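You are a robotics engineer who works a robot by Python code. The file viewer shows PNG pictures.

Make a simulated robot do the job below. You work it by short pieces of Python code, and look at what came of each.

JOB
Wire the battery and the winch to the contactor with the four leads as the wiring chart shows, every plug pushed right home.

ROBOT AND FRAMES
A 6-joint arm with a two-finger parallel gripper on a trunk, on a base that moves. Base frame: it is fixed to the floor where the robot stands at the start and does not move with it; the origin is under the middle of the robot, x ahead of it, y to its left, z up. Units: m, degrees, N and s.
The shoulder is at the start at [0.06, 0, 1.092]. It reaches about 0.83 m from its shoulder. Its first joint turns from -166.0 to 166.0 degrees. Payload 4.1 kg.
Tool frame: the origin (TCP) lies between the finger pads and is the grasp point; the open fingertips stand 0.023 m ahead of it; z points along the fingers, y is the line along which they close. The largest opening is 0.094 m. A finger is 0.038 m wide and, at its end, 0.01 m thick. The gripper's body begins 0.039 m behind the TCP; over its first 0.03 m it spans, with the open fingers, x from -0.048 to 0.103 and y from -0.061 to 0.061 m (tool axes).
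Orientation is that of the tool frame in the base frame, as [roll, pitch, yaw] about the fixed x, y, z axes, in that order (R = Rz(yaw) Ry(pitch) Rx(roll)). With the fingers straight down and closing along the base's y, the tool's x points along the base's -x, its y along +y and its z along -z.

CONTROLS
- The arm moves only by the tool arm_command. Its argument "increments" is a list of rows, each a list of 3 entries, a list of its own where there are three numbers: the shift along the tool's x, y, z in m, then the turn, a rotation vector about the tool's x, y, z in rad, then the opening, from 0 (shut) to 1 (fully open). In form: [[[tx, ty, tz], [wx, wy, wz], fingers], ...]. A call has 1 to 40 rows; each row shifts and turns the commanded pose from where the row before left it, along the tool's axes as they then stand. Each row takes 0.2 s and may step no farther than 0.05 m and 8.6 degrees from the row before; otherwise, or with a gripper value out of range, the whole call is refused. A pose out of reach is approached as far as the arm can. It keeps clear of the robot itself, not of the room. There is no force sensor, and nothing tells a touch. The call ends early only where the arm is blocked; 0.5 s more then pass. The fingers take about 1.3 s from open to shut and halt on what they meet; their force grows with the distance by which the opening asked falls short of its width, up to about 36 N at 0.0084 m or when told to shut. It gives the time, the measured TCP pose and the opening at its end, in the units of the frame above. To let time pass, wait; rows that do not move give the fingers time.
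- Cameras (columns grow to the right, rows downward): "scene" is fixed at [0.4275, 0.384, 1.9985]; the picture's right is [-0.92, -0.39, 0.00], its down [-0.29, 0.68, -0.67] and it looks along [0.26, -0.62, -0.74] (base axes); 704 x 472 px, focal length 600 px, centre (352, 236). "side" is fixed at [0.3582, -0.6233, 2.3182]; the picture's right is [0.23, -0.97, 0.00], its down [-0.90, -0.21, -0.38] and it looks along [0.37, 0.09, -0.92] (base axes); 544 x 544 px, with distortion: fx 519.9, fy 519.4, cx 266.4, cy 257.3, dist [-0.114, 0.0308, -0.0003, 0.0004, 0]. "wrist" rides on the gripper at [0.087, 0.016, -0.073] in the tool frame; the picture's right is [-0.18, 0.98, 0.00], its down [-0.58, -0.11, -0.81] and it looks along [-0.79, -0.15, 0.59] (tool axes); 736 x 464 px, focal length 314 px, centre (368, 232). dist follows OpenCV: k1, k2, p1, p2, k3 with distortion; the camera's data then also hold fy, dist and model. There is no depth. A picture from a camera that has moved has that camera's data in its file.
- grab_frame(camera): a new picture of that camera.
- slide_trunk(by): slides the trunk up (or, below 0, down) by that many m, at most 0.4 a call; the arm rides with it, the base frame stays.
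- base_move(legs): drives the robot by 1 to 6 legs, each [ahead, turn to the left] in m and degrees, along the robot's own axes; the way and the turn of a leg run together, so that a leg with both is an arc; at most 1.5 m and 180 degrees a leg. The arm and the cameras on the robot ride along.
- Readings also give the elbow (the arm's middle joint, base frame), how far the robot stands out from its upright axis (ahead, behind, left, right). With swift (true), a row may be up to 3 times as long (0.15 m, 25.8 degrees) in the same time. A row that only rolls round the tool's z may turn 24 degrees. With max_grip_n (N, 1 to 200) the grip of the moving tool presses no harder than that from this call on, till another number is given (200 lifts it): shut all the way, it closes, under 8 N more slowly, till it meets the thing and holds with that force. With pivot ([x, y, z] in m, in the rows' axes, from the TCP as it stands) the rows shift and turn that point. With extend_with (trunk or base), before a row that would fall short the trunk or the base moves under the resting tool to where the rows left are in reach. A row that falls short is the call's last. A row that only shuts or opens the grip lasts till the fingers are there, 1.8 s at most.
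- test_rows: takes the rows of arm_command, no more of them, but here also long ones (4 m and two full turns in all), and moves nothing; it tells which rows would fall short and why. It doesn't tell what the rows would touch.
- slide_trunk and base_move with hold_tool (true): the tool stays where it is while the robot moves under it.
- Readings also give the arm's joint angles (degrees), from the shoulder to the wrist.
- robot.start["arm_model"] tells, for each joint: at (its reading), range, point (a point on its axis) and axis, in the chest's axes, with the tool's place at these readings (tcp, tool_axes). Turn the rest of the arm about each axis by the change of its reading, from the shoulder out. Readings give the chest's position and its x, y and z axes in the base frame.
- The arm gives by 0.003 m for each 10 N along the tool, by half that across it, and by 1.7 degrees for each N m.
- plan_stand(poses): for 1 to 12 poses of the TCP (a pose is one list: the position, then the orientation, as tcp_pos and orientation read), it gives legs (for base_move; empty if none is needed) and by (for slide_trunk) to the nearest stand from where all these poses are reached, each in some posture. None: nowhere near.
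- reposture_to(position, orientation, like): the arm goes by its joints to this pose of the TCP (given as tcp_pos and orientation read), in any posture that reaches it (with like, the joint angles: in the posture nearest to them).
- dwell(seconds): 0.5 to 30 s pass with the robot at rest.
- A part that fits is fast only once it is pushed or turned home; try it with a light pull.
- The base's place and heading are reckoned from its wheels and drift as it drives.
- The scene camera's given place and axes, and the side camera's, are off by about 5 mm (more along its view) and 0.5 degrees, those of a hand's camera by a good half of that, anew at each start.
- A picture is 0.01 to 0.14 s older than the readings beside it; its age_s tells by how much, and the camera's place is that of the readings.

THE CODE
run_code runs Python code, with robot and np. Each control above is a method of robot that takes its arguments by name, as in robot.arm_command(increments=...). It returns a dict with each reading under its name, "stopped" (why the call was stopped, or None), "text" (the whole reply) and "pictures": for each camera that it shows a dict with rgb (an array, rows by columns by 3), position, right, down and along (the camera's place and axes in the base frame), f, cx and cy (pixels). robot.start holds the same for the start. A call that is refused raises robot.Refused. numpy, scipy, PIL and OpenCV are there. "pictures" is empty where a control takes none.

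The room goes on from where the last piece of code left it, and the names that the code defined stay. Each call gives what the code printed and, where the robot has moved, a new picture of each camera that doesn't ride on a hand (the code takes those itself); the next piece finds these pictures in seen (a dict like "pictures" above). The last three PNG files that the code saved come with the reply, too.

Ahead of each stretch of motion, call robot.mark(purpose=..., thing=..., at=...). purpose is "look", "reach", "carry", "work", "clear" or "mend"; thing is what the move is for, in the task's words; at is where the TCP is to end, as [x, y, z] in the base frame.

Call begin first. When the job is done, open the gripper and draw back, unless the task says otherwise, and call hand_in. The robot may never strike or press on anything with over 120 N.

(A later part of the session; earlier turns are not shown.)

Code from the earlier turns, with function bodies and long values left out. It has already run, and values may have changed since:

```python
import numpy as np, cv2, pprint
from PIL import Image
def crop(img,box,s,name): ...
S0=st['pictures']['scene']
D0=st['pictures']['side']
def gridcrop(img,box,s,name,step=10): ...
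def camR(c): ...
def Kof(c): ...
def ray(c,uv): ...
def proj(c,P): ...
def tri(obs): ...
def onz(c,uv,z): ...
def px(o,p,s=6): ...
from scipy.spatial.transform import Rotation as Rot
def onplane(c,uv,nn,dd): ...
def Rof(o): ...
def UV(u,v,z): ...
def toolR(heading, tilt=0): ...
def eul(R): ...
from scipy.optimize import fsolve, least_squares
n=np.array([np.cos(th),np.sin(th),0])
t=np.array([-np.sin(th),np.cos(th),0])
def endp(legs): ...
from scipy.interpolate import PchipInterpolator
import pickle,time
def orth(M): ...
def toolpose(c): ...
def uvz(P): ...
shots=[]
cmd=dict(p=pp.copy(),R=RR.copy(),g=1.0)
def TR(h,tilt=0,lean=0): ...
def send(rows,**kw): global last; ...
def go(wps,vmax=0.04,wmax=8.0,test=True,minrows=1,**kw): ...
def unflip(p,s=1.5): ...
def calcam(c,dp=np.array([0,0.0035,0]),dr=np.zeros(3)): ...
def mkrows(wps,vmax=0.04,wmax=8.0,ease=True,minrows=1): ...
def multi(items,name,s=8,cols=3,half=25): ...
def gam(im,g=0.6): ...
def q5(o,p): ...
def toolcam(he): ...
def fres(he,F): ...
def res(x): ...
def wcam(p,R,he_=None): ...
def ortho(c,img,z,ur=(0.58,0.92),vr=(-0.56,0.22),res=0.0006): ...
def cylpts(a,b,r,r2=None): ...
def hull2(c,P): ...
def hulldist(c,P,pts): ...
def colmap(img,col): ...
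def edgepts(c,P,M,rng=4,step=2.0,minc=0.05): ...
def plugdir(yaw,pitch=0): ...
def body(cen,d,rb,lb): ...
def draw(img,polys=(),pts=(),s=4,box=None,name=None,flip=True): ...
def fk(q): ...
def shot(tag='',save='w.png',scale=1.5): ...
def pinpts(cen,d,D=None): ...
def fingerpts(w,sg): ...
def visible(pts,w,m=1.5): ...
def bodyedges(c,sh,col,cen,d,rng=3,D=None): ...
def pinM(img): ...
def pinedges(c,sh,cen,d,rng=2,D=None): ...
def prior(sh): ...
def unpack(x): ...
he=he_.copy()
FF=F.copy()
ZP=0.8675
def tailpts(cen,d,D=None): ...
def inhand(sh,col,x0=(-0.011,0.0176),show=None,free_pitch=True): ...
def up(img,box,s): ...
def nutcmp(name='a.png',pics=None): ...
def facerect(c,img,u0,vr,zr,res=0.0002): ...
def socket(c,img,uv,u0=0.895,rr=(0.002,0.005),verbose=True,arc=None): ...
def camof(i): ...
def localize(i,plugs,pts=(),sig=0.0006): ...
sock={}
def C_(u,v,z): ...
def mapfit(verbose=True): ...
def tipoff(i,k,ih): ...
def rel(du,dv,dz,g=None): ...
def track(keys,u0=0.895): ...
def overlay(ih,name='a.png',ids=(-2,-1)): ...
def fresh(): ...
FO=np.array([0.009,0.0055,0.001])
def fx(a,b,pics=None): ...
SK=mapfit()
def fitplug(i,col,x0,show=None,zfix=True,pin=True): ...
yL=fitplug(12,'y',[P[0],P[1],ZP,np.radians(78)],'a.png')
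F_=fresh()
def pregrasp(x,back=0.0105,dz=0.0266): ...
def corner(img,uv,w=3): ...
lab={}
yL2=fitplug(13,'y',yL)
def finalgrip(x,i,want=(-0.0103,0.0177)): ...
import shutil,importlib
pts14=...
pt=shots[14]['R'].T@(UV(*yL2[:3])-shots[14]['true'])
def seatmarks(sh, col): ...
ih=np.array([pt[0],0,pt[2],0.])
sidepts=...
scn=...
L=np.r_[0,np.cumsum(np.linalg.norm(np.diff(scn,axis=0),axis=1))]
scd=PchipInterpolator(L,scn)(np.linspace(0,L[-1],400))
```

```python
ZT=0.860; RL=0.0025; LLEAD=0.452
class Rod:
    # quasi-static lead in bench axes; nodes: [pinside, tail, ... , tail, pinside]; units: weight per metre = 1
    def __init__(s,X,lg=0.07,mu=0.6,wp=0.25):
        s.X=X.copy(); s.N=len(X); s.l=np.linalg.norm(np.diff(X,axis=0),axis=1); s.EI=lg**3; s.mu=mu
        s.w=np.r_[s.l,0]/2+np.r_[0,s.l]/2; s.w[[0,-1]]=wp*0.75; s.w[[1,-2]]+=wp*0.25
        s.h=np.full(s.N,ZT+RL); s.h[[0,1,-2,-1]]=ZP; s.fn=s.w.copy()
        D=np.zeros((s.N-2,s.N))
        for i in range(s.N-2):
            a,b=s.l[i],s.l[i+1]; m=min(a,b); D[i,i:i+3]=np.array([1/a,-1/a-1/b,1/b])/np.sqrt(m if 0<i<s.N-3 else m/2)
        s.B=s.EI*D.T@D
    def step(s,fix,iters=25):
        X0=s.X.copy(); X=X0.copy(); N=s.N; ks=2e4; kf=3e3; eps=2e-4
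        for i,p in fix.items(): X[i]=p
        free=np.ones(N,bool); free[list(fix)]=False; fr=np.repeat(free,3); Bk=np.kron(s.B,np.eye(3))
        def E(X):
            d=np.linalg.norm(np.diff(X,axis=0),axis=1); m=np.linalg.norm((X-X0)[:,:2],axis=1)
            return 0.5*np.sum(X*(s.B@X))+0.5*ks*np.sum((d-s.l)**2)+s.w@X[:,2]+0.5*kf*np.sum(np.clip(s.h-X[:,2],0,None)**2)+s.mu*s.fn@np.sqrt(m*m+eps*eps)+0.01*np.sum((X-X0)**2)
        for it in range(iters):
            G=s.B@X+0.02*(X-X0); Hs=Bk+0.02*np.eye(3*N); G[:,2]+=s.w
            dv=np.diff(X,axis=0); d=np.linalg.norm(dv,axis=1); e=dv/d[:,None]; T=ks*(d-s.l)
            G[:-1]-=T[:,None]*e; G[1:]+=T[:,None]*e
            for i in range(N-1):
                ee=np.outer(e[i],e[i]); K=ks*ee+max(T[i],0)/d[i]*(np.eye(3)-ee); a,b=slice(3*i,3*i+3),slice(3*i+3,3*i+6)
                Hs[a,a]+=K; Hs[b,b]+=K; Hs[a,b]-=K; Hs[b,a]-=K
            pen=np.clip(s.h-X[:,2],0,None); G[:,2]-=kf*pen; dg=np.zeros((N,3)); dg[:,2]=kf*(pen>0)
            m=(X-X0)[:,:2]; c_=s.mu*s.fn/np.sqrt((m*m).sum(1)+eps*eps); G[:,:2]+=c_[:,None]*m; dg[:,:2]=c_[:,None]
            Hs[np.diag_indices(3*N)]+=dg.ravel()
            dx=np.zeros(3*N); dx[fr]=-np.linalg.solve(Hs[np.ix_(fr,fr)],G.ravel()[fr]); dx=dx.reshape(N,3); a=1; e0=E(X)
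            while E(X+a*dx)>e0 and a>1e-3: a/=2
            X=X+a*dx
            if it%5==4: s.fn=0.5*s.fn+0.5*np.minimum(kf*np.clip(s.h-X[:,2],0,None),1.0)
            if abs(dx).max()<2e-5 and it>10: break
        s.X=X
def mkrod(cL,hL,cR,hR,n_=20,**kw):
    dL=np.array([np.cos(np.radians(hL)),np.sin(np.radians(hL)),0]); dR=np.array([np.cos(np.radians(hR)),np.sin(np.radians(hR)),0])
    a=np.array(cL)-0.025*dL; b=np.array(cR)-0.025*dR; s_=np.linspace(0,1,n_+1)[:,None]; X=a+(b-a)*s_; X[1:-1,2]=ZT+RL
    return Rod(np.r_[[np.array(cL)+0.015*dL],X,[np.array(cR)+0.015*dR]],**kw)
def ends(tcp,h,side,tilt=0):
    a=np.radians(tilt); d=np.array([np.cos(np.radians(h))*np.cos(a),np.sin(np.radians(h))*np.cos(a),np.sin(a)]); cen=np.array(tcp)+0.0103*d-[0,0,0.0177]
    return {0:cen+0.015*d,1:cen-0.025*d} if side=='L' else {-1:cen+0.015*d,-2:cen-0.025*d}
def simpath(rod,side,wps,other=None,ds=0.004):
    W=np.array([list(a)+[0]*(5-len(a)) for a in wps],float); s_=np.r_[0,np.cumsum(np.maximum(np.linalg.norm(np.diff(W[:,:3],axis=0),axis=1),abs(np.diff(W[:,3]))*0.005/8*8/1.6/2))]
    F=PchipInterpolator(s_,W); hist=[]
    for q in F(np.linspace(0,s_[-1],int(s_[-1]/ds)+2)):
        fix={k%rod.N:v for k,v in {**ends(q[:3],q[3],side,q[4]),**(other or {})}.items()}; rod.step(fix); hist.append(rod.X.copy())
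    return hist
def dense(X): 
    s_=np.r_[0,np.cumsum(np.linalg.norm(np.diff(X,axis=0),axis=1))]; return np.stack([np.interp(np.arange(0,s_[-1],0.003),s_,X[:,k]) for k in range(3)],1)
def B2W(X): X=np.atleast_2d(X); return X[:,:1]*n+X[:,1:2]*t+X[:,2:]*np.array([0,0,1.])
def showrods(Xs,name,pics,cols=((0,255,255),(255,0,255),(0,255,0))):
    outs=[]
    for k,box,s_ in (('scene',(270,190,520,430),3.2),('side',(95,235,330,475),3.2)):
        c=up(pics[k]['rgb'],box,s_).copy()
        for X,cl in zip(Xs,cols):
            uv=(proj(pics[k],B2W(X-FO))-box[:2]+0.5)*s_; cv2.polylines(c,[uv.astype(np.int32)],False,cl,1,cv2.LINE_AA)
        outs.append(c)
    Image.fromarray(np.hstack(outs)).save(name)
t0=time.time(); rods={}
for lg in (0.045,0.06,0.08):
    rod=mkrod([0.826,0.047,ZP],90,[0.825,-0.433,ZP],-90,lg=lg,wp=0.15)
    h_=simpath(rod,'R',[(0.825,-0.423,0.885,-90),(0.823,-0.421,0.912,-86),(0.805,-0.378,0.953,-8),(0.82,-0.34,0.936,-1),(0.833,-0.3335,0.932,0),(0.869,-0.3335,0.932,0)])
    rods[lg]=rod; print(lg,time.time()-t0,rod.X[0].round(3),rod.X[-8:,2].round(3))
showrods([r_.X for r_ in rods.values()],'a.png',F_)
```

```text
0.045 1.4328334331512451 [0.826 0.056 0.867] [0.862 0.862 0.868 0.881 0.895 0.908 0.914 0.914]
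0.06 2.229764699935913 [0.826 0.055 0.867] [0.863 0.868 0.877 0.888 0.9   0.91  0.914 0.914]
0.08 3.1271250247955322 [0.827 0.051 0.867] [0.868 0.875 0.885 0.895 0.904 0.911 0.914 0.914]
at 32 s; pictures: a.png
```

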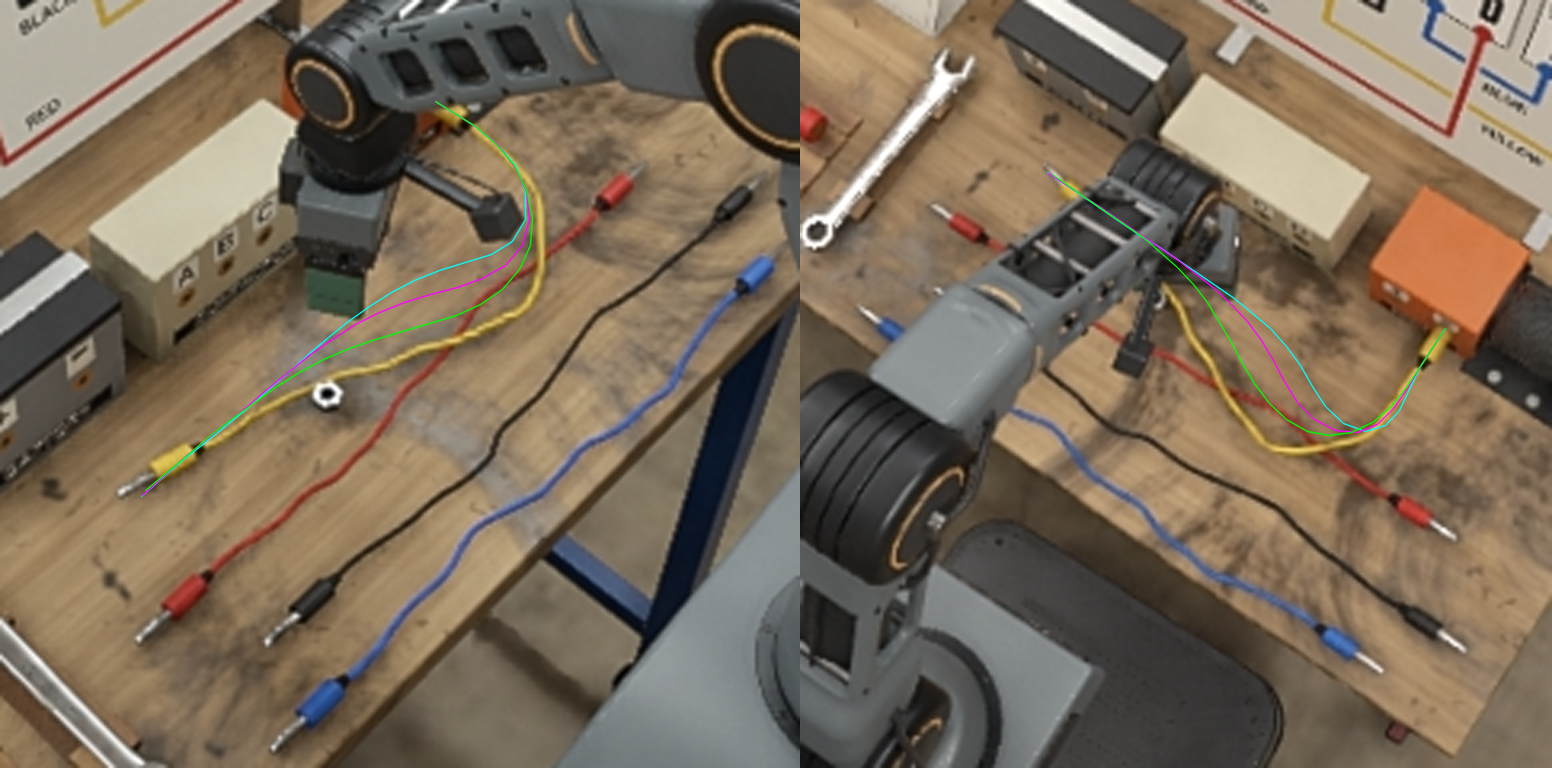

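```python
rods={}
for lg,mu,wp in ((0.08,0.25,0.06),(0.10,0.4,0.08),(0.13,0.6,0.12)):
    rod=mkrod([0.826,0.047,ZP],90,[0.825,-0.433,ZP],-90,lg=lg,wp=wp,mu=mu)
    h_=simpath(rod,'R',[(0.825,-0.423,0.885,-90),(0.823,-0.421,0.912,-86),(0.805,-0.378,0.953,-8),(0.82,-0.34,0.936,-1),(0.833,-0.3335,0.932,0),(0.869,-0.3335,0.932,0)])
    rods[lg]=rod; print(lg,rod.X[0].round(3),rod.X[-10:,2].round(3))
showrods([r_.X for r_ in rods.values()],'a.png',F_)
```

```text
0.08 [0.853 0.037 0.868] [0.863 0.866 0.87  0.877 0.885 0.895 0.904 0.911 0.914 0.914]
0.1 [0.849 0.03  0.868] [0.866 0.87  0.876 0.883 0.891 0.899 0.906 0.912 0.914 0.914]
0.13 [0.842 0.022 0.868] [0.872 0.877 0.883 0.89  0.896 0.903 0.909 0.913 0.914 0.914]
at 32 s; pictures: a.png
```

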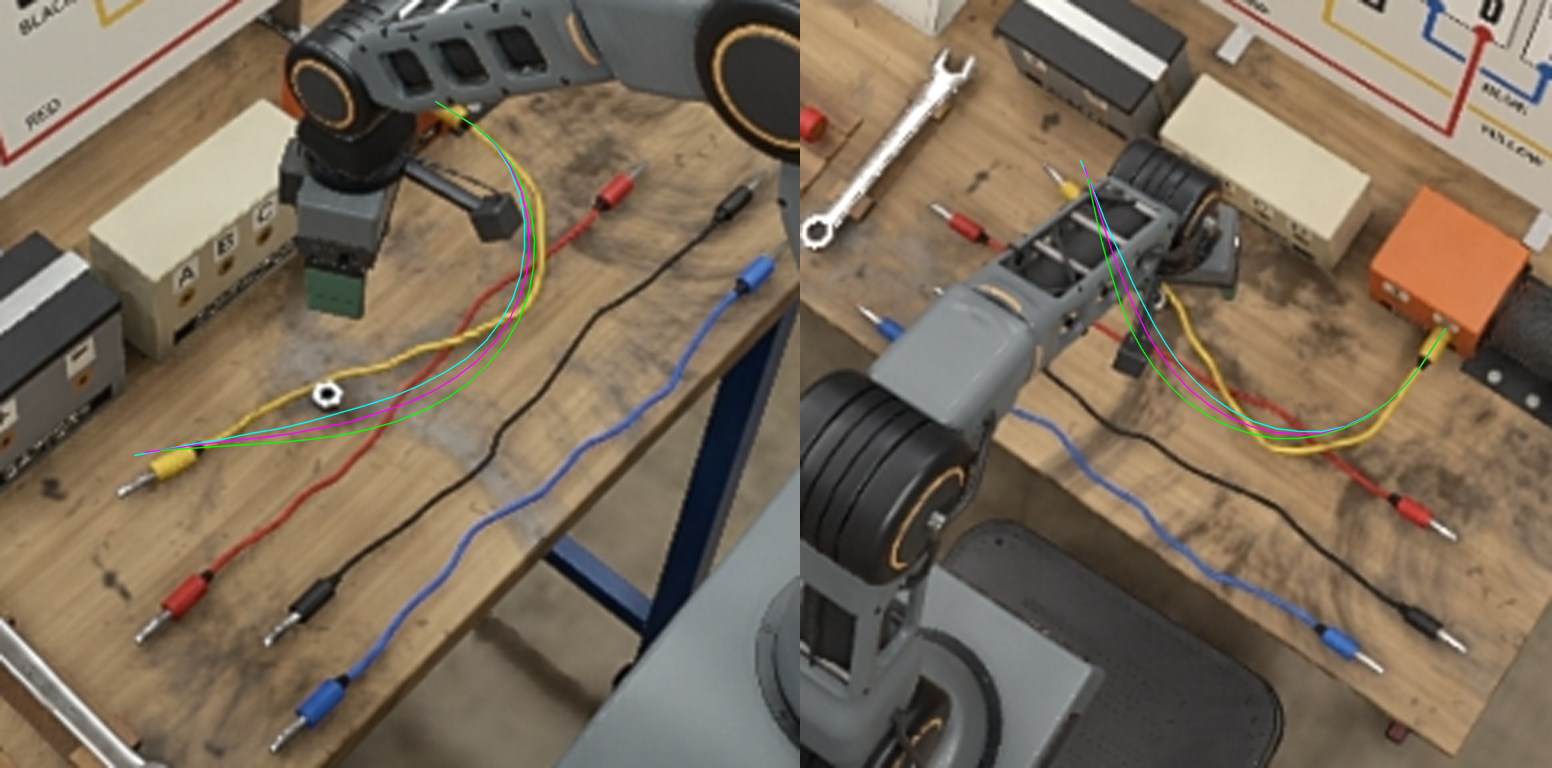

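```python
NUT=np.array([0.7865,-0.097])
def nutclear(X):
    D=dense(X); r_=np.clip(np.linalg.norm(D[:,:2]-NUT,axis=1)-0.011,0,None); z=np.clip(D[:,2]-0.870,0,None); return np.min(np.hypot(r_,z))-RL
def rodfrom(P,n_=20,**kw):
    P=np.array(P,float); s_=np.r_[0,np.cumsum(np.linalg.norm(np.diff(P[1:-1],axis=0),axis=1))]
    return Rod(np.r_[P[:1],PchipInterpolator(s_,P[1:-1])(np.linspace(0,s_[-1],n_+1)),P[-1:]],**kw)
def plan(hists,name,extra=(),every=4):
    im=np.full((640,1300,3),255,np.uint8); f=lambda X:np.c_[(0.2-X[:,1])*1700,(0.93-X[:,0])*1700].astype(np.int32)
    cv2.line(im,tuple(map(int,f(np.array([[0.894,0.15]]))[0])),tuple(map(int,f(np.array([[0.894,-0.4]]))[0])),(0,0,0),2)
    cv2.line(im,tuple(map(int,f(np.array([[0.604,0.2]]))[0])),tuple(map(int,f(np.array([[0.604,-0.53]]))[0])),(120,80,0),2)
    cv2.circle(im,tuple(map(int,f(NUT[None])[0])),19,(0,0,0),2)
    for X,cl in extra: cv2.polylines(im,[f(np.array(X))],False,cl,3,cv2.LINE_AA)
    for hist in hists:
        for j,X in enumerate(hist[::every]+[hist[-1]]):
            D=dense(X); q=f(D); lastone=X is hist[-1]
            for a,b,z in zip(q[:-1],q[1:],D[:,2]):
                cl=(220,0,0) if z<0.875 else ((0,160,0) if z<0.91 else (120,120,255))
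                cv2.line(im,tuple(map(int,a)),tuple(map(int,b)),cl,4 if lastone else 1,cv2.LINE_AA)
    Image.fromarray(im).save(name)
d=uvz(plugdir(yL2[3])); cen=yL2[:3]
zs=[0.914,0.911,0.907,0.899,0.892,0.885,0.879,0.874,0.871,0.869,0.867,0.867,0.865,0.864,0.863]
mid=[uvz(onz(D0,uv,z-FO[2]))+FO for uv,z in zip(sidepts,zs)][::-1]
Y0=[cen+0.015*d,cen-0.025*d,[0.811,-0.05,0.863],[0.798,-0.099,0.863]]+mid[:-1]+[[0.8535,-0.3337,0.915],[0.8935,-0.3337,0.915]]
print(np.array(Y0).round(3))
RED0=np.array([[0.747,0.13,0],[0.747,0.067,0],[0.742,0.0,0],[0.742,-0.1,0],[0.755,-0.2,0],[0.76,-0.27,0],[0.756,-0.37,0],[0.756,-0.437,0]]); BLK0=np.array([[0.684,0.075,0],[0.68,-0.1,0],[0.685,-0.2,0],[0.682,-0.49,0]]); BLU0=np.array([[0.633,0.123,0],[0.63,-0.44,0]])
EX=[(RED0,(255,150,150)),(BLK0,(100,100,100)),(BLU0,(100,100,255))]
for lg in (0.075,0.11):
    rod=rodfrom(Y0,lg=lg,mu=0.4,wp=0.12); oth={-1:rod.X[-1].copy(),-2:rod.X[-2].copy()}; print('len',rod.l[1:-1].sum())
    h_=simpath(rod,'L',[(0.8225,0.0106,0.8852,78.5),(0.828,0.008,0.915,86),(0.828,-0.003,0.955,76),(0.815,-0.04,0.965,25),(0.82,-0.06,0.94,3),(0.833,-0.064,0.932,0),(0.869,-0.064,0.932,0)],oth)
    print(lg,[round(1000*nutclear(X)) for X in h_[::2]],'umin',rod.X[:,0].min())
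    plan([h_],'a.png' if lg<0.1 else 'b.png',EX)
```

```text
[[ 0.827  0.035  0.868]
 [ 0.82  -0.004  0.868]
 [ 0.811 -0.05   0.863]
 [ 0.798 -0.099  0.863]
 [ 0.79  -0.12   0.863]
 [ 0.772 -0.149  0.864]
 [ 0.763 -0.175  0.865]
 [ 0.749 -0.2    0.867]
 [ 0.741 -0.223  0.867]
 [ 0.735 -0.244  0.869]
 [ 0.732 -0.261  0.871]
 [ 0.739 -0.277  0.874]
 [ 0.753 -0.297  0.879]
 [ 0.767 -0.312  0.885]
 [ 0.783 -0.326  0.892]
 [ 0.801 -0.331  0.899]
 [ 0.82  -0.333  0.907]
 [ 0.838 -0.333  0.911]
 [ 0.854 -0.334  0.915]
 [ 0.894 -0.334  0.915]]
len 0.4355113535471973
0.075 [-2, -2, -2, -2, -2, -1, 3, 6, 9, 10, 9, 10, 13, 18, 23, 29, 34, 38, 41, 44, 46, 47, 46, 44, 40, 33, 27, 22, 17, 12, 8] umin 0.7212535321802394
len 0.4355113535471973
0.11 [-2, -2, -2, -2, 2, 6, 11, 16, 19, 22, 25, 28, 32, 36, 40, 44, 48, 51, 54, 56, 57, 56, 52, 48, 43, 36, 32, 28, 24, 20, 16] umin 0.7222522482988185
at 32 s; pictures: a.png, b.png
```

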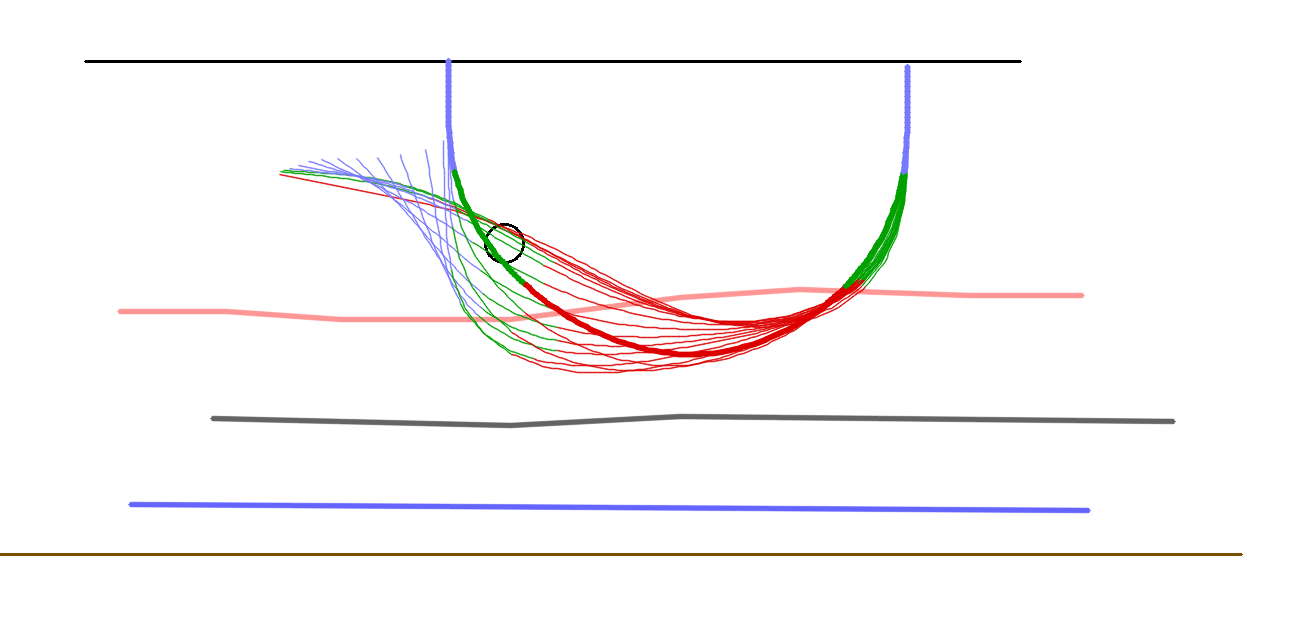

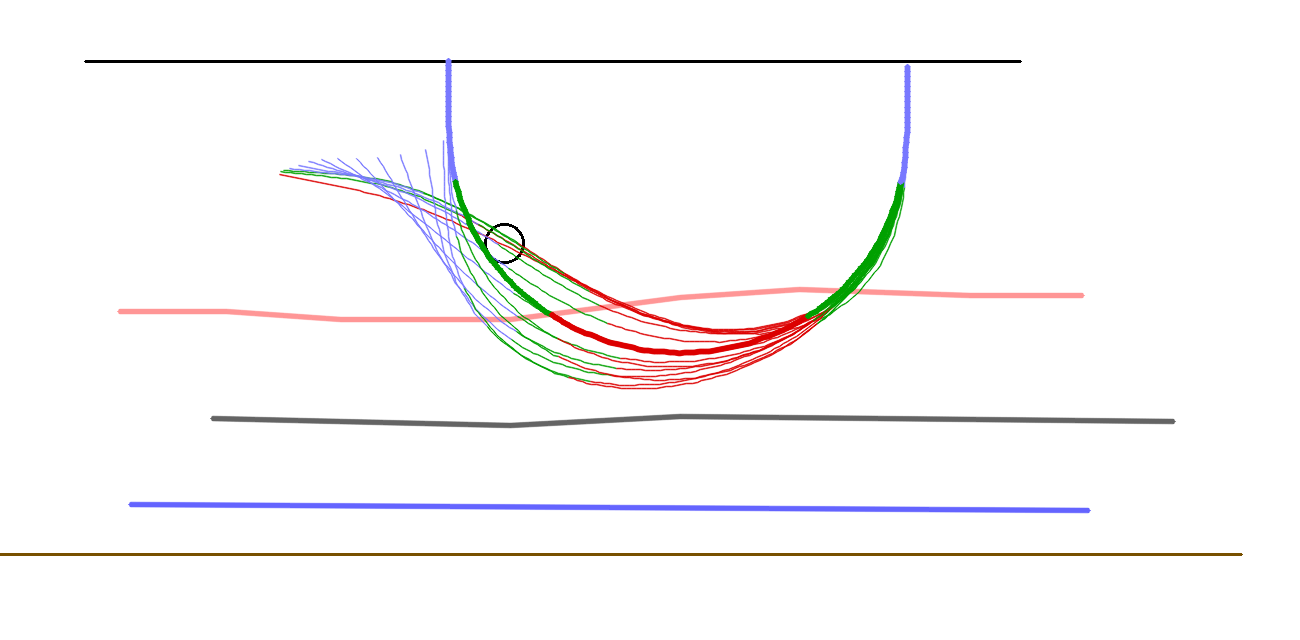

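```python
ih=np.array([-0.012,0,0.0157,0.]); DC=np.array([0.0003,0.0,-0.0012])
robot.mark(purpose='carry',thing='yellow lead, plug for contactor A',at=UV(0.8308,-0.064,0.9307).round(3).tolist())
go([(C_(0.828,0.008,0.915),TR(86),0),(C_(0.827,-0.003,0.955),TR(76),0),(C_(0.812,-0.04,0.962),TR(25),0),(C_(0.818,-0.061,0.938),TR(3),0),(C_(0.8308,-0.064,0.9307),TR(0),0)],vmax=0.025)
c=shot('before A'); overlay(ih,ids=(14,15)); F_=fresh(); nutcmp('b.png',F_)
```

```text
test: every row is in reach
t 35.4 rows 15 stopped None tcp [ 0.8312 -0.0627  0.93  ] w 0.0147 q [-8.4, 34.4, 0.0, 102.5, 0.0, 43.2, 10.9]
shot 15 before A uvz [ 0.8304 -0.0623  0.9327] err mm [-0.11  1.7   0.79] rot err [-0.05  0.14 -0.05] w 0.0147
at 35 s; pictures: scene, side, w.png, a.png, b.png
```

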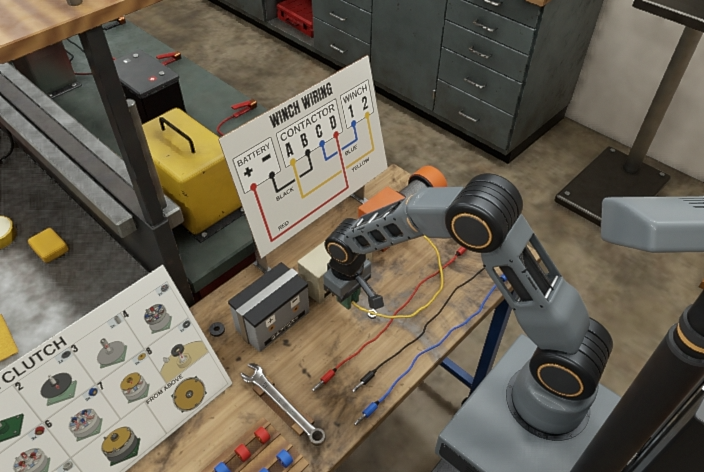

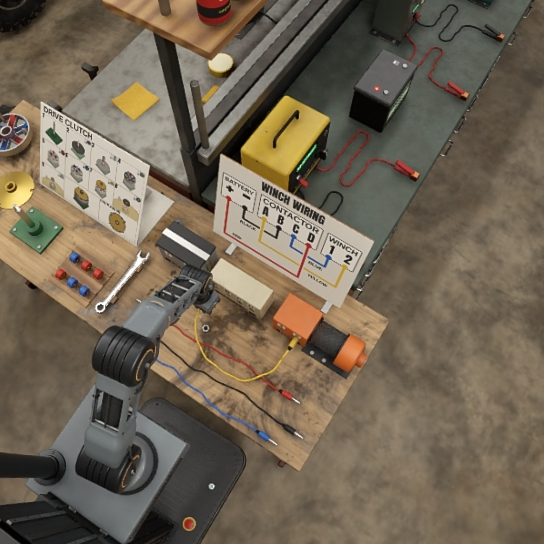

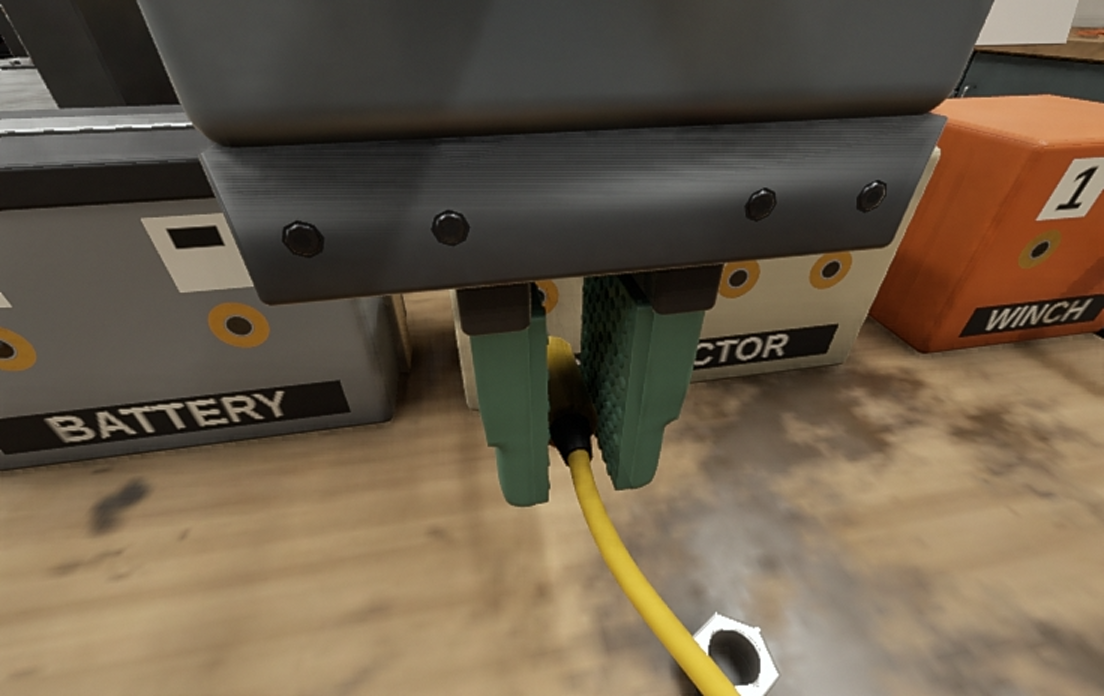

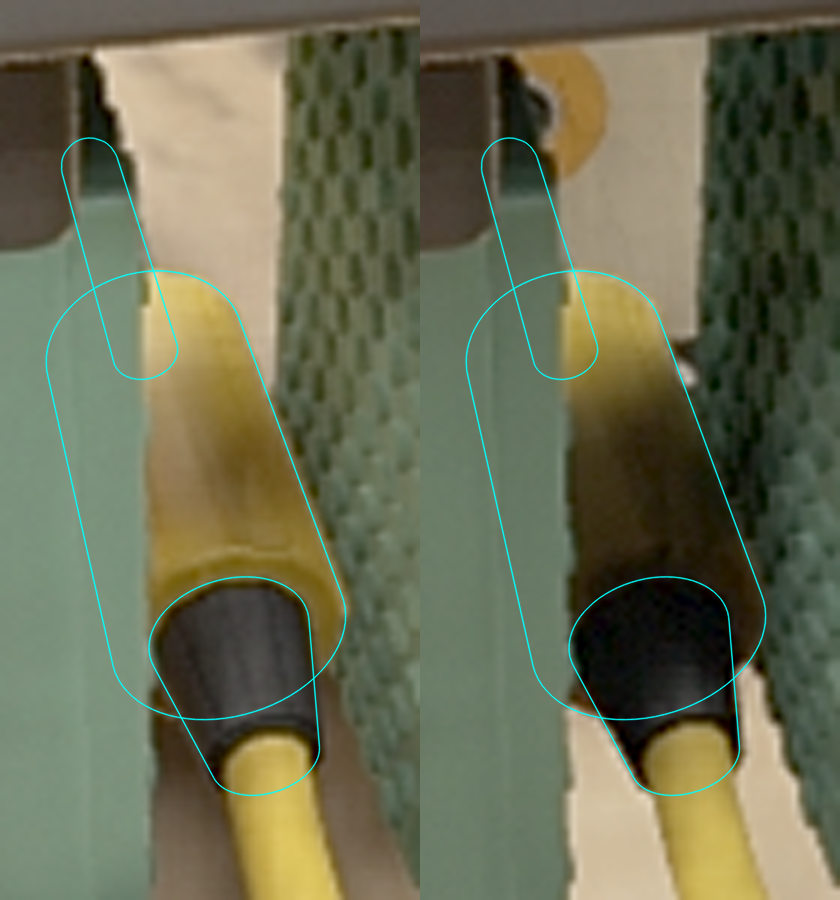

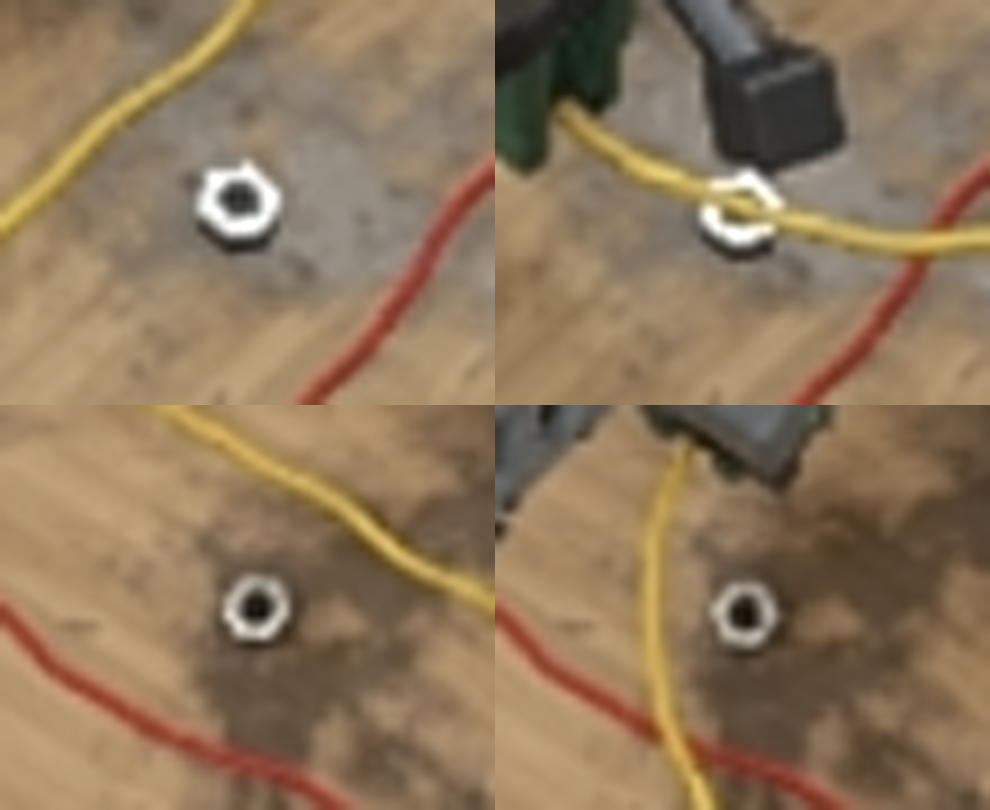

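```python
SK['-']=np.array([0.8935,0.036,0.915]); track(['-','C','D','1']); SK=mapfit()
ih=np.array([-0.012,0,0.0154,np.radians(-1.1)]); e=tipoff(15,'A',ih); overlay(ih,ids=(15,))
```

```text
socket [0.895  0.0365 0.9149] r 3.66 rms 0.07
 socket [ 0.895  -0.1454  0.9141] r 3.62 rms 0.09
 socket [ 0.895  -0.1861  0.9138] r 3.62 rms 0.11
 socket [ 0.895  -0.2886  0.9133] r 3.58 rms 0.15
{'+': [0.8943, 0.106, 0.9151], '-': [0.8941, 0.0357, 0.9151], '1': [0.8932, -0.2838, 0.9151], '2': [0.893, -0.3338, 0.9151], 'A': [0.8938, -0.064, 0.9151], 'B': [0.8937, -0.104, 0.9151], 'C': [0.8936, -0.144, 0.9151], 'D': [0.8935, -0.1839, 0.9151]} slope deg 0.17 max res 2.8
11 [ 0.8693 -0.3337  0.9326] true-prior [-0.38  0.   -0.46] true-cmd [ 3.97  1.14 -1.77]
12 [ 0.8025 -0.1319  0.9914] true-prior [0.24 0.3  0.41] true-cmd [-0.05 -0.89 -0.51]
15 [ 0.8315 -0.0625  0.9311] true-prior [ 0.72 -0.02 -0.27] true-cmd [ 1.01  1.46 -0.83]
tip-socket mm [-5.64  1.51 -0.46] front-socket [-35.33   1.48   0.18] dir deg [ 0.05 -1.24]
at 35 s; pictures: a.png
```

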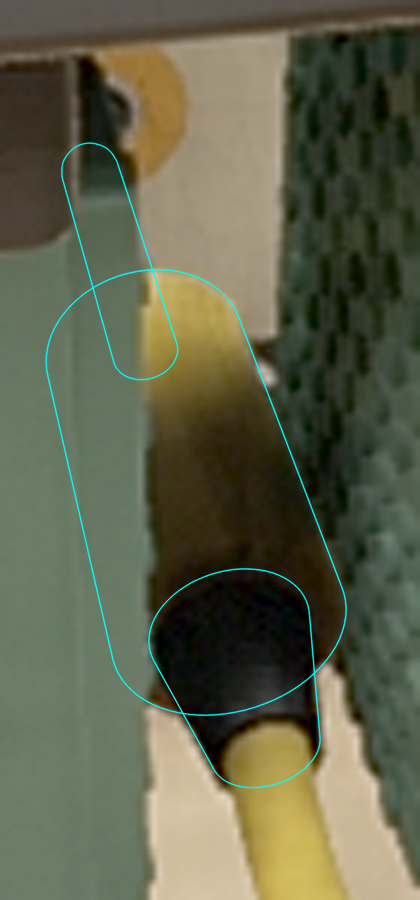

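```python
he_old=he.copy()
def fullfit():
    ids=sorted({i for i,k in sock}); ks=sorted({k for i,k in sock})
    def un(x):
        he_=x[:6]; F=x[6:18].reshape(4,3); u0,sl,z=x[18:21]; vs=x[21:21+len(ks)]; dp=x[21+len(ks):].reshape(-1,6)
        return he_,F,{k:np.array([u0+sl*(v+0.2),v,z]) for k,v in zip(ks,vs)},dp
    def f(x):
        he_,F,S_,dp=un(x); cs={i:wcam(prior(shots[i])+d[:3],shots[i]['R']@Rot.from_rotvec(d[3:]).as_matrix(),he_) for i,d in zip(ids,dp)}
        r_=[(proj(cs[i],UV(*S_[k]))-uv)/0.25 for (i,k),uv in sock.items()]+[dp[:,:3].ravel()/0.0006,dp[:,3:].ravel()/np.radians(0.06),fres(he_,F),(he_[:3]-he_old[:3])/0.0007,(he_[3:]-he_old[3:])/np.radians(0.15)]
        for a,b,d in (('1','2',0.05),('C','D',0.04),('B','C',0.04),('A','B',0.04),('+','-',0.07)):
            r_.append([(S_[a][1]-S_[b][1]-d)/0.0001])
        return np.concatenate(r_)
    s=least_squares(f,np.r_[he,FF.ravel(),0.8935,0,0.915,[SK[k][1] for k in ks],np.zeros(6*len(ids))],x_scale=1e-3); he_,F,S_,dp=un(s.x)
    print('he',(he_[:3]*1000).round(2),np.degrees(he_[3:]).round(3),'slope',np.degrees(s.x[19]).round(2),{k:v.round(4).tolist() for k,v in S_.items()}); print(np.degrees(dp[:,3:]).round(2).tolist(),abs(s.fun[:2*len(sock)]).max())
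    return he_,F
he_n,F_n=fullfit(); print((he_old[:3]*1000).round(2),np.degrees(he_old[3:]).round(3))
```

```text
he [-1.69  3.46  0.79] [-0.333  0.096  0.072] slope 0.18 {'+': [0.8944, 0.1063, 0.9154], '-': [0.8942, 0.0363, 0.9154], '1': [0.8932, -0.2838, 0.9154], '2': [0.8931, -0.3337, 0.9154], 'A': [0.8939, -0.0639, 0.9154], 'B': [0.8938, -0.1039, 0.9154], 'C': [0.8936, -0.1439, 0.9154], 'D': [0.8935, -0.1839, 0.9154]}
[[-0.01, -0.01, 0.01], [-0.0, 0.0, -0.01], [-0.0, -0.0, -0.01], [-0.03, -0.0, 0.05], [0.0, 0.0, -0.01], [0.0, 0.0, -0.0], [0.0, 0.0, -0.0], [0.0, 0.0, -0.0], [-0.01, -0.02, 0.06], [0.08, 0.0, -0.11]] 0.8774765062848928
[-2.03  3.57  0.65] [-0.295  0.269  0.114]
at 35 s; pictures: none, as the robot has not moved
```

```python
he=he_n.copy(); FF=F_n.copy(); ZP=0.8677; SK=mapfit(False); e=tipoff(15,'A',ih)
def feed(i,k,ih,depth=0.010,bias=(0,0)):
    sh=shots[i]; dT=np.array([-np.cos(ih[3]),0,-np.sin(ih[3])]); tipT=np.array(ih[:3])+dT*0.0447
    tip=uvz(sh['true']+sh['R']@tipT); e=tip-SK[k]; dW=uvz(sh['R']@dT); pitch=np.arcsin(dW[2])
    rot=-pitch if abs(pitch)>np.radians(0.6) else 0.0      # raise the pin by rot, about the tip
    Rr=Rot.from_rotvec(-t*rot).as_matrix(); R1=Rr@cmd['R']; a=min(0.002,-e[0]-0.003)
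    p1=cmd['p']+cmd['R']@tipT-R1@tipT+UV(a,-e[1]+bias[0],-e[2]+bias[1])
    rows=[[(cmd['R'].T@(p1-cmd['p'])).tolist(),Rot.from_matrix(cmd['R'].T@R1).as_rotvec().tolist(),0.0]]
    rem=depth-e[0]-a
    rows+=[[(R1.T@UV(rem*f_,0,0)).tolist(),[0,0,0],0.0] for f_ in (0.15,0.27,0.31,0.27)]
    return send(rows)
robot.mark(purpose='work',thing='yellow plug into contactor socket A',at=UV(0.867,-0.064,0.931).round(3).tolist())
feed(15,'A',ih)
c=shot('in 10 of A'); overlay(ih); track(['-','D']); SK=mapfit(); e=tipoff(16,'A',ih)
```

```text
tip-socket mm [-5.9   1.54 -0.58] front-socket [-35.59   1.51   0.06] dir deg [ 0.05 -1.24]
t 36.8 rows 5 stopped None tcp [ 0.8465 -0.0651  0.9287] w 0.0147 q [-7.9, 36.2, 0.0, 99.5, -0.4, 43.3, 10.6]
shot 16 in 10 of A uvz [ 0.8457 -0.0638  0.9303] err mm [-0.38  1.76 -0.94] rot err [ 0.13  0.34 -0.03] w 0.0147
 socket [0.895  0.0369 0.9136] r 3.69 rms 0.06
 socket [ 0.895  -0.1857  0.9134] r 3.58 rms 0.09
{'+': [0.8944, 0.1068, 0.9153], '-': [0.8942, 0.0361, 0.9153], '1': [0.8931, -0.2838, 0.9153], '2': [0.893, -0.3337, 0.9153], 'A': [0.8938, -0.0639, 0.9153], 'B': [0.8937, -0.1039, 0.9153], 'C': [0.8936, -0.1439, 0.9153], 'D': [0.8935, -0.1838, 0.9153]} slope deg 0.18 max res 2.9
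12 [ 0.8023 -0.132   0.9914] true-prior [0.04 0.17 0.4 ] true-cmd [-0.26 -1.02 -0.51]
15 [ 0.8314 -0.0624  0.9311] true-prior [ 0.57  0.11 -0.22] true-cmd [ 0.86  1.59 -0.78]
16 [ 0.8465 -0.0645  0.9303] true-prior [ 0.4  -0.05  0.8 ] true-cmd [ 0.41  1.06 -0.95]
tip-socket mm [ 9.57 -0.62 -0.41] front-socket [-20.13  -0.64  -0.3 ] dir deg [ 0.03 -0.2 ]
at 37 s; pictures: scene, side, w.png, a.png
```

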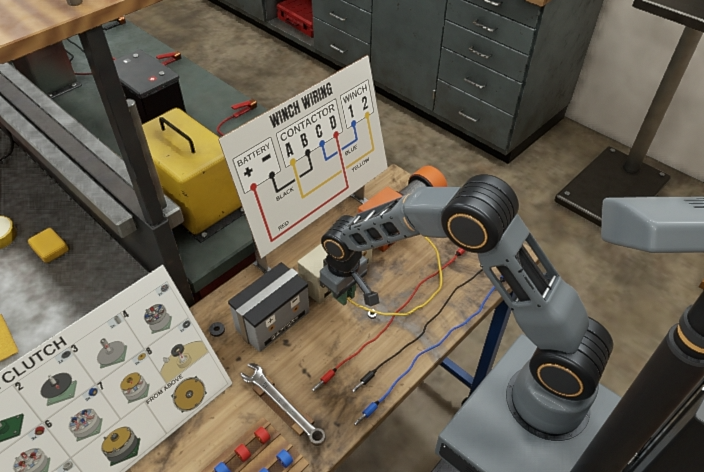

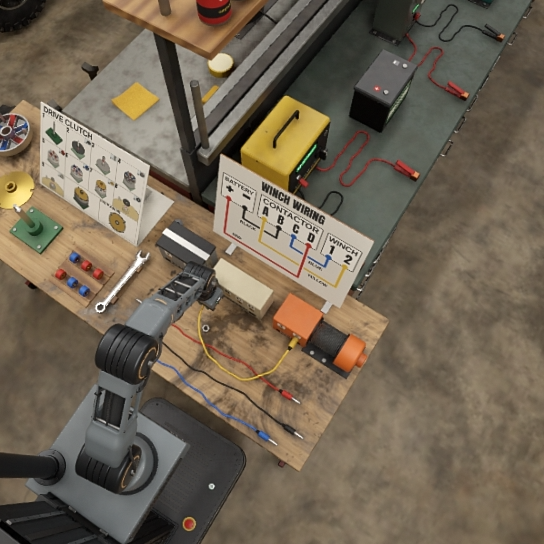

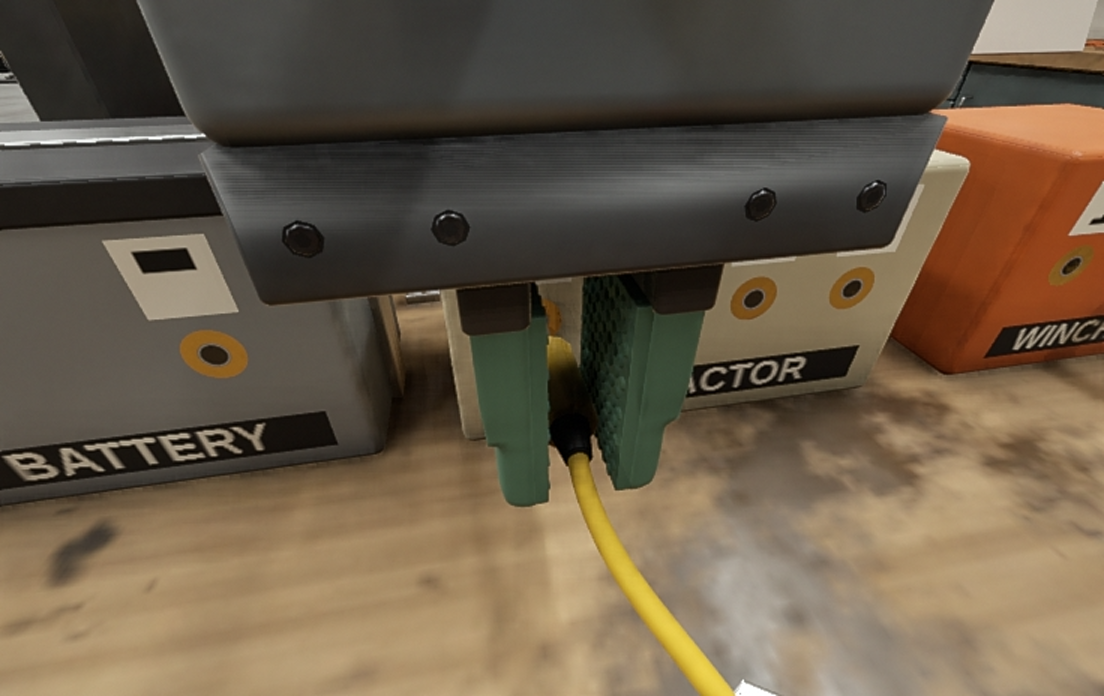

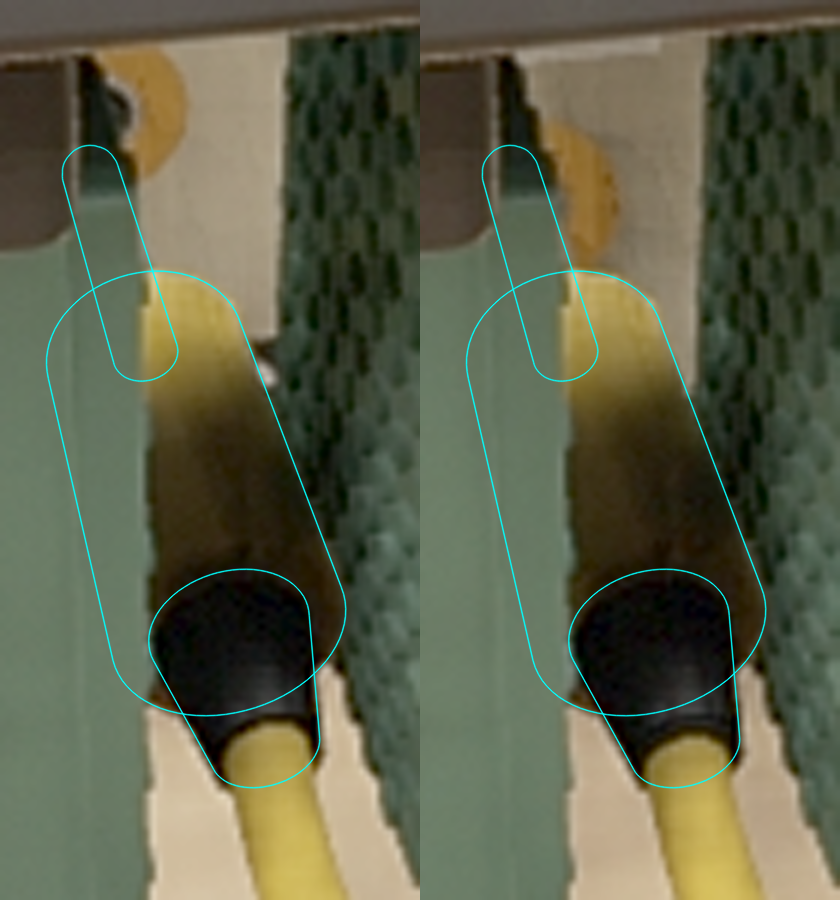

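```python
def push(rem,press=0.0058,dv=0,dz=0):
    tot=rem+press
    return send([rel(tot*0.25,dv,dz),rel(tot*0.28,0,0),rel(tot*0.2,0,0),rel(tot*0.14,0,0),rel(tot*0.08,0,0),rel(tot*0.05,0,0),rel(0,0,0)])
ih=np.array([-0.012,0,0.0157,0.])
push(0.0201,dv=0.0004,dz=0.0002)
c=shot('home A'); overlay(ih); track(['-','C','D']); SK=mapfit(); e=tipoff(17,'A',ih)
```

```text
t 38.2 rows 7 stopped None tcp [ 0.8677 -0.0644  0.9287] w 0.0146 q [-7.4, 39.6, 0.0, 93.5, -0.3, 46.4, 10.1]
shot 17 home A uvz [ 0.8668 -0.0638  0.9302] err mm [-5.21  1.34 -1.24] rot err [0.06 0.53 0.04] w 0.0146
 socket [0.895  0.0371 0.9137] r 3.67 rms 0.06
 socket [ 0.895  -0.1452  0.9131] r 3.63 rms 0.09
 socket [ 0.895  -0.1859  0.913 ] r 3.66 rms 0.1
{'+': [0.8945, 0.107, 0.9152], '-': [0.8942, 0.0362, 0.9152], '1': [0.8932, -0.2837, 0.9152], '2': [0.893, -0.3337, 0.9152], 'A': [0.8939, -0.0638, 0.9152], 'B': [0.8938, -0.1038, 0.9152], 'C': [0.8936, -0.1438, 0.9152], 'D': [0.8935, -0.1838, 0.9152]} slope deg 0.19 max res 2.8
15 [ 0.8314 -0.0623  0.931 ] true-prior [ 0.57  0.18 -0.3 ] true-cmd [ 0.86  1.67 -0.86]
16 [ 0.8465 -0.0644  0.9302] true-prior [0.42 0.03 0.71] true-cmd [ 0.43  1.14 -1.04]
17 [ 0.8675 -0.0642  0.9302] true-prior [ 0.28 -0.15  0.78] true-cmd [-4.45  0.91 -1.22]
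tip-socket mm [ 3.051e+01 -4.700e-01  2.000e-02] front-socket [ 0.81 -0.45 -0.35] dir deg [-0.04  0.71]
at 38 s; pictures: scene, side, w.png, a.png
```

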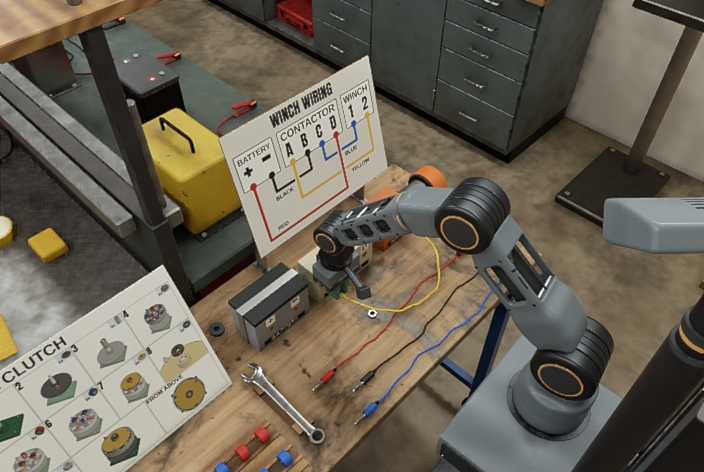

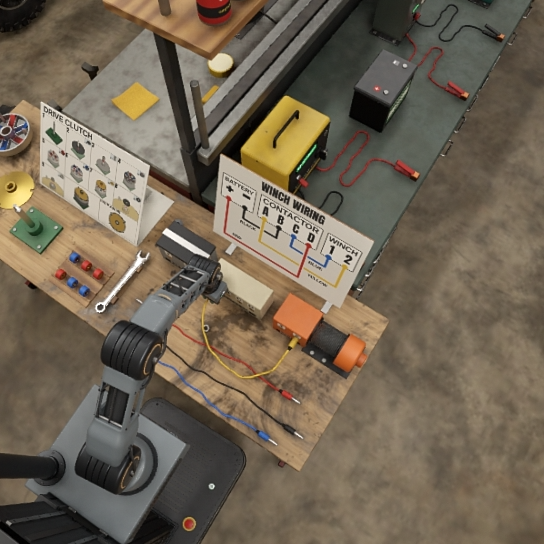

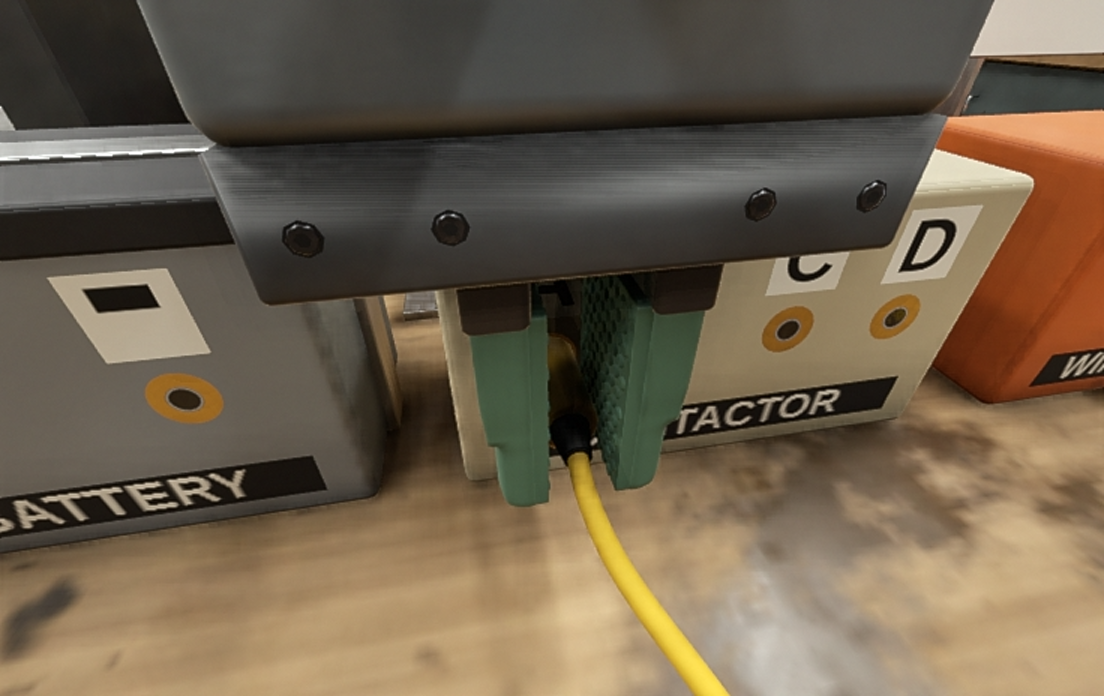

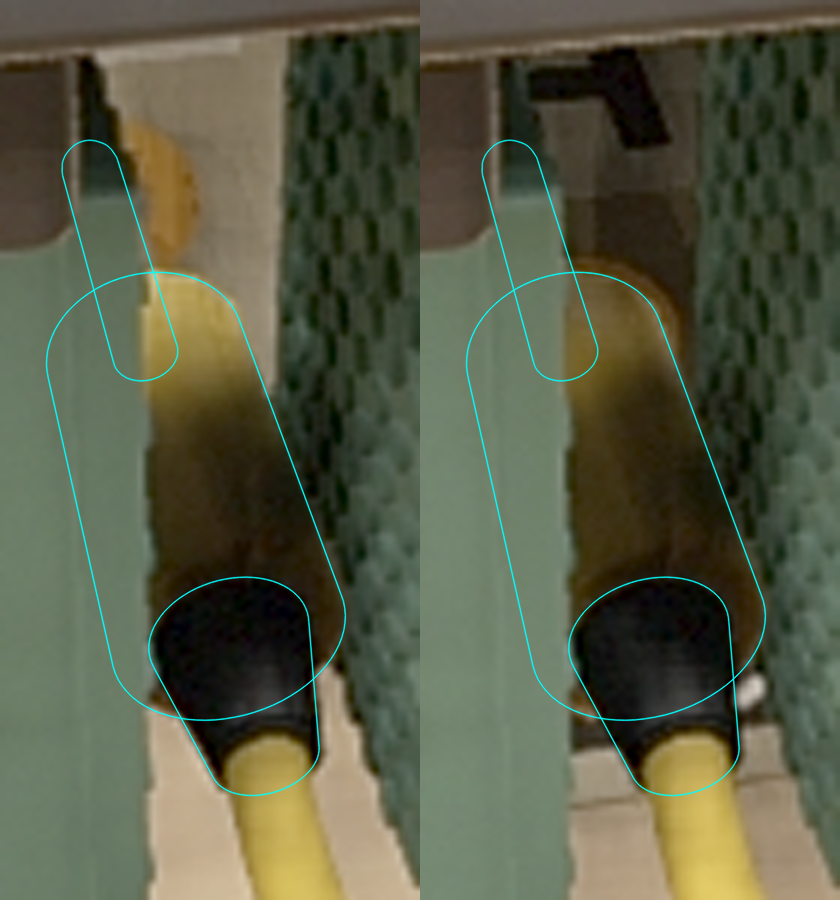

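```python
def pull(total,dz=0):
    return send([rel(-total*0.5,0,dz),rel(-total*0.35,0,0),rel(-total*0.15,0,0),rel(0,0,0)])
pull(0.0078)
c=shot('pull A',save=None); overlay(ih); track(['-','C','D']); SK=mapfit(); e=tipoff(18,'A',ih)
F_=fresh(); gridcrop(F_['side']['rgb'],(150,280,330,460),6,'b.png')
```

```text
t 39.1 rows 4 stopped None tcp [ 0.8674 -0.0645  0.9282] w 0.0146 q [-7.5, 38.8, 0.0, 94.8, -0.4, 45.1, 10.2]
shot 18 pull A uvz [ 0.8682 -0.0651  0.9294] err mm [ 4.09  0.07 -2.02] rot err [ 0.15 -0.12 -0.01] w 0.0146
 socket [0.895  0.0359 0.9138] r 3.65 rms 0.05
 socket [ 0.895  -0.145   0.9139] r 3.62 rms 0.1
 socket [ 0.895  -0.1853  0.9139] r 3.63 rms 0.1
{'+': [0.8943, 0.1068, 0.9152], '-': [0.8941, 0.0359, 0.9152], '1': [0.8933, -0.2837, 0.9152], '2': [0.8931, -0.3337, 0.9152], 'A': [0.8938, -0.0638, 0.9152], 'B': [0.8937, -0.1038, 0.9152], 'C': [0.8936, -0.1438, 0.9152], 'D': [0.8935, -0.1838, 0.9152]} slope deg 0.15 max res 3.2
16 [ 0.8466 -0.0645  0.93  ] true-prior [ 0.55 -0.11  0.51] true-cmd [ 0.55  1.01 -1.24]
17 [ 0.8676 -0.0643  0.93  ] true-prior [ 0.38 -0.27  0.58] true-cmd [-4.34  0.79 -1.42]
18 [ 0.8674 -0.0643  0.9296] true-prior [-0.45  0.45  0.74] true-cmd [ 3.24  0.83 -1.9 ]
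tip-socket mm [30.63 -0.53  0.05] front-socket [ 0.94 -0.54 -0.65] dir deg [0.01 1.36]
at 39 s; pictures: scene, side, a.png, b.png
```

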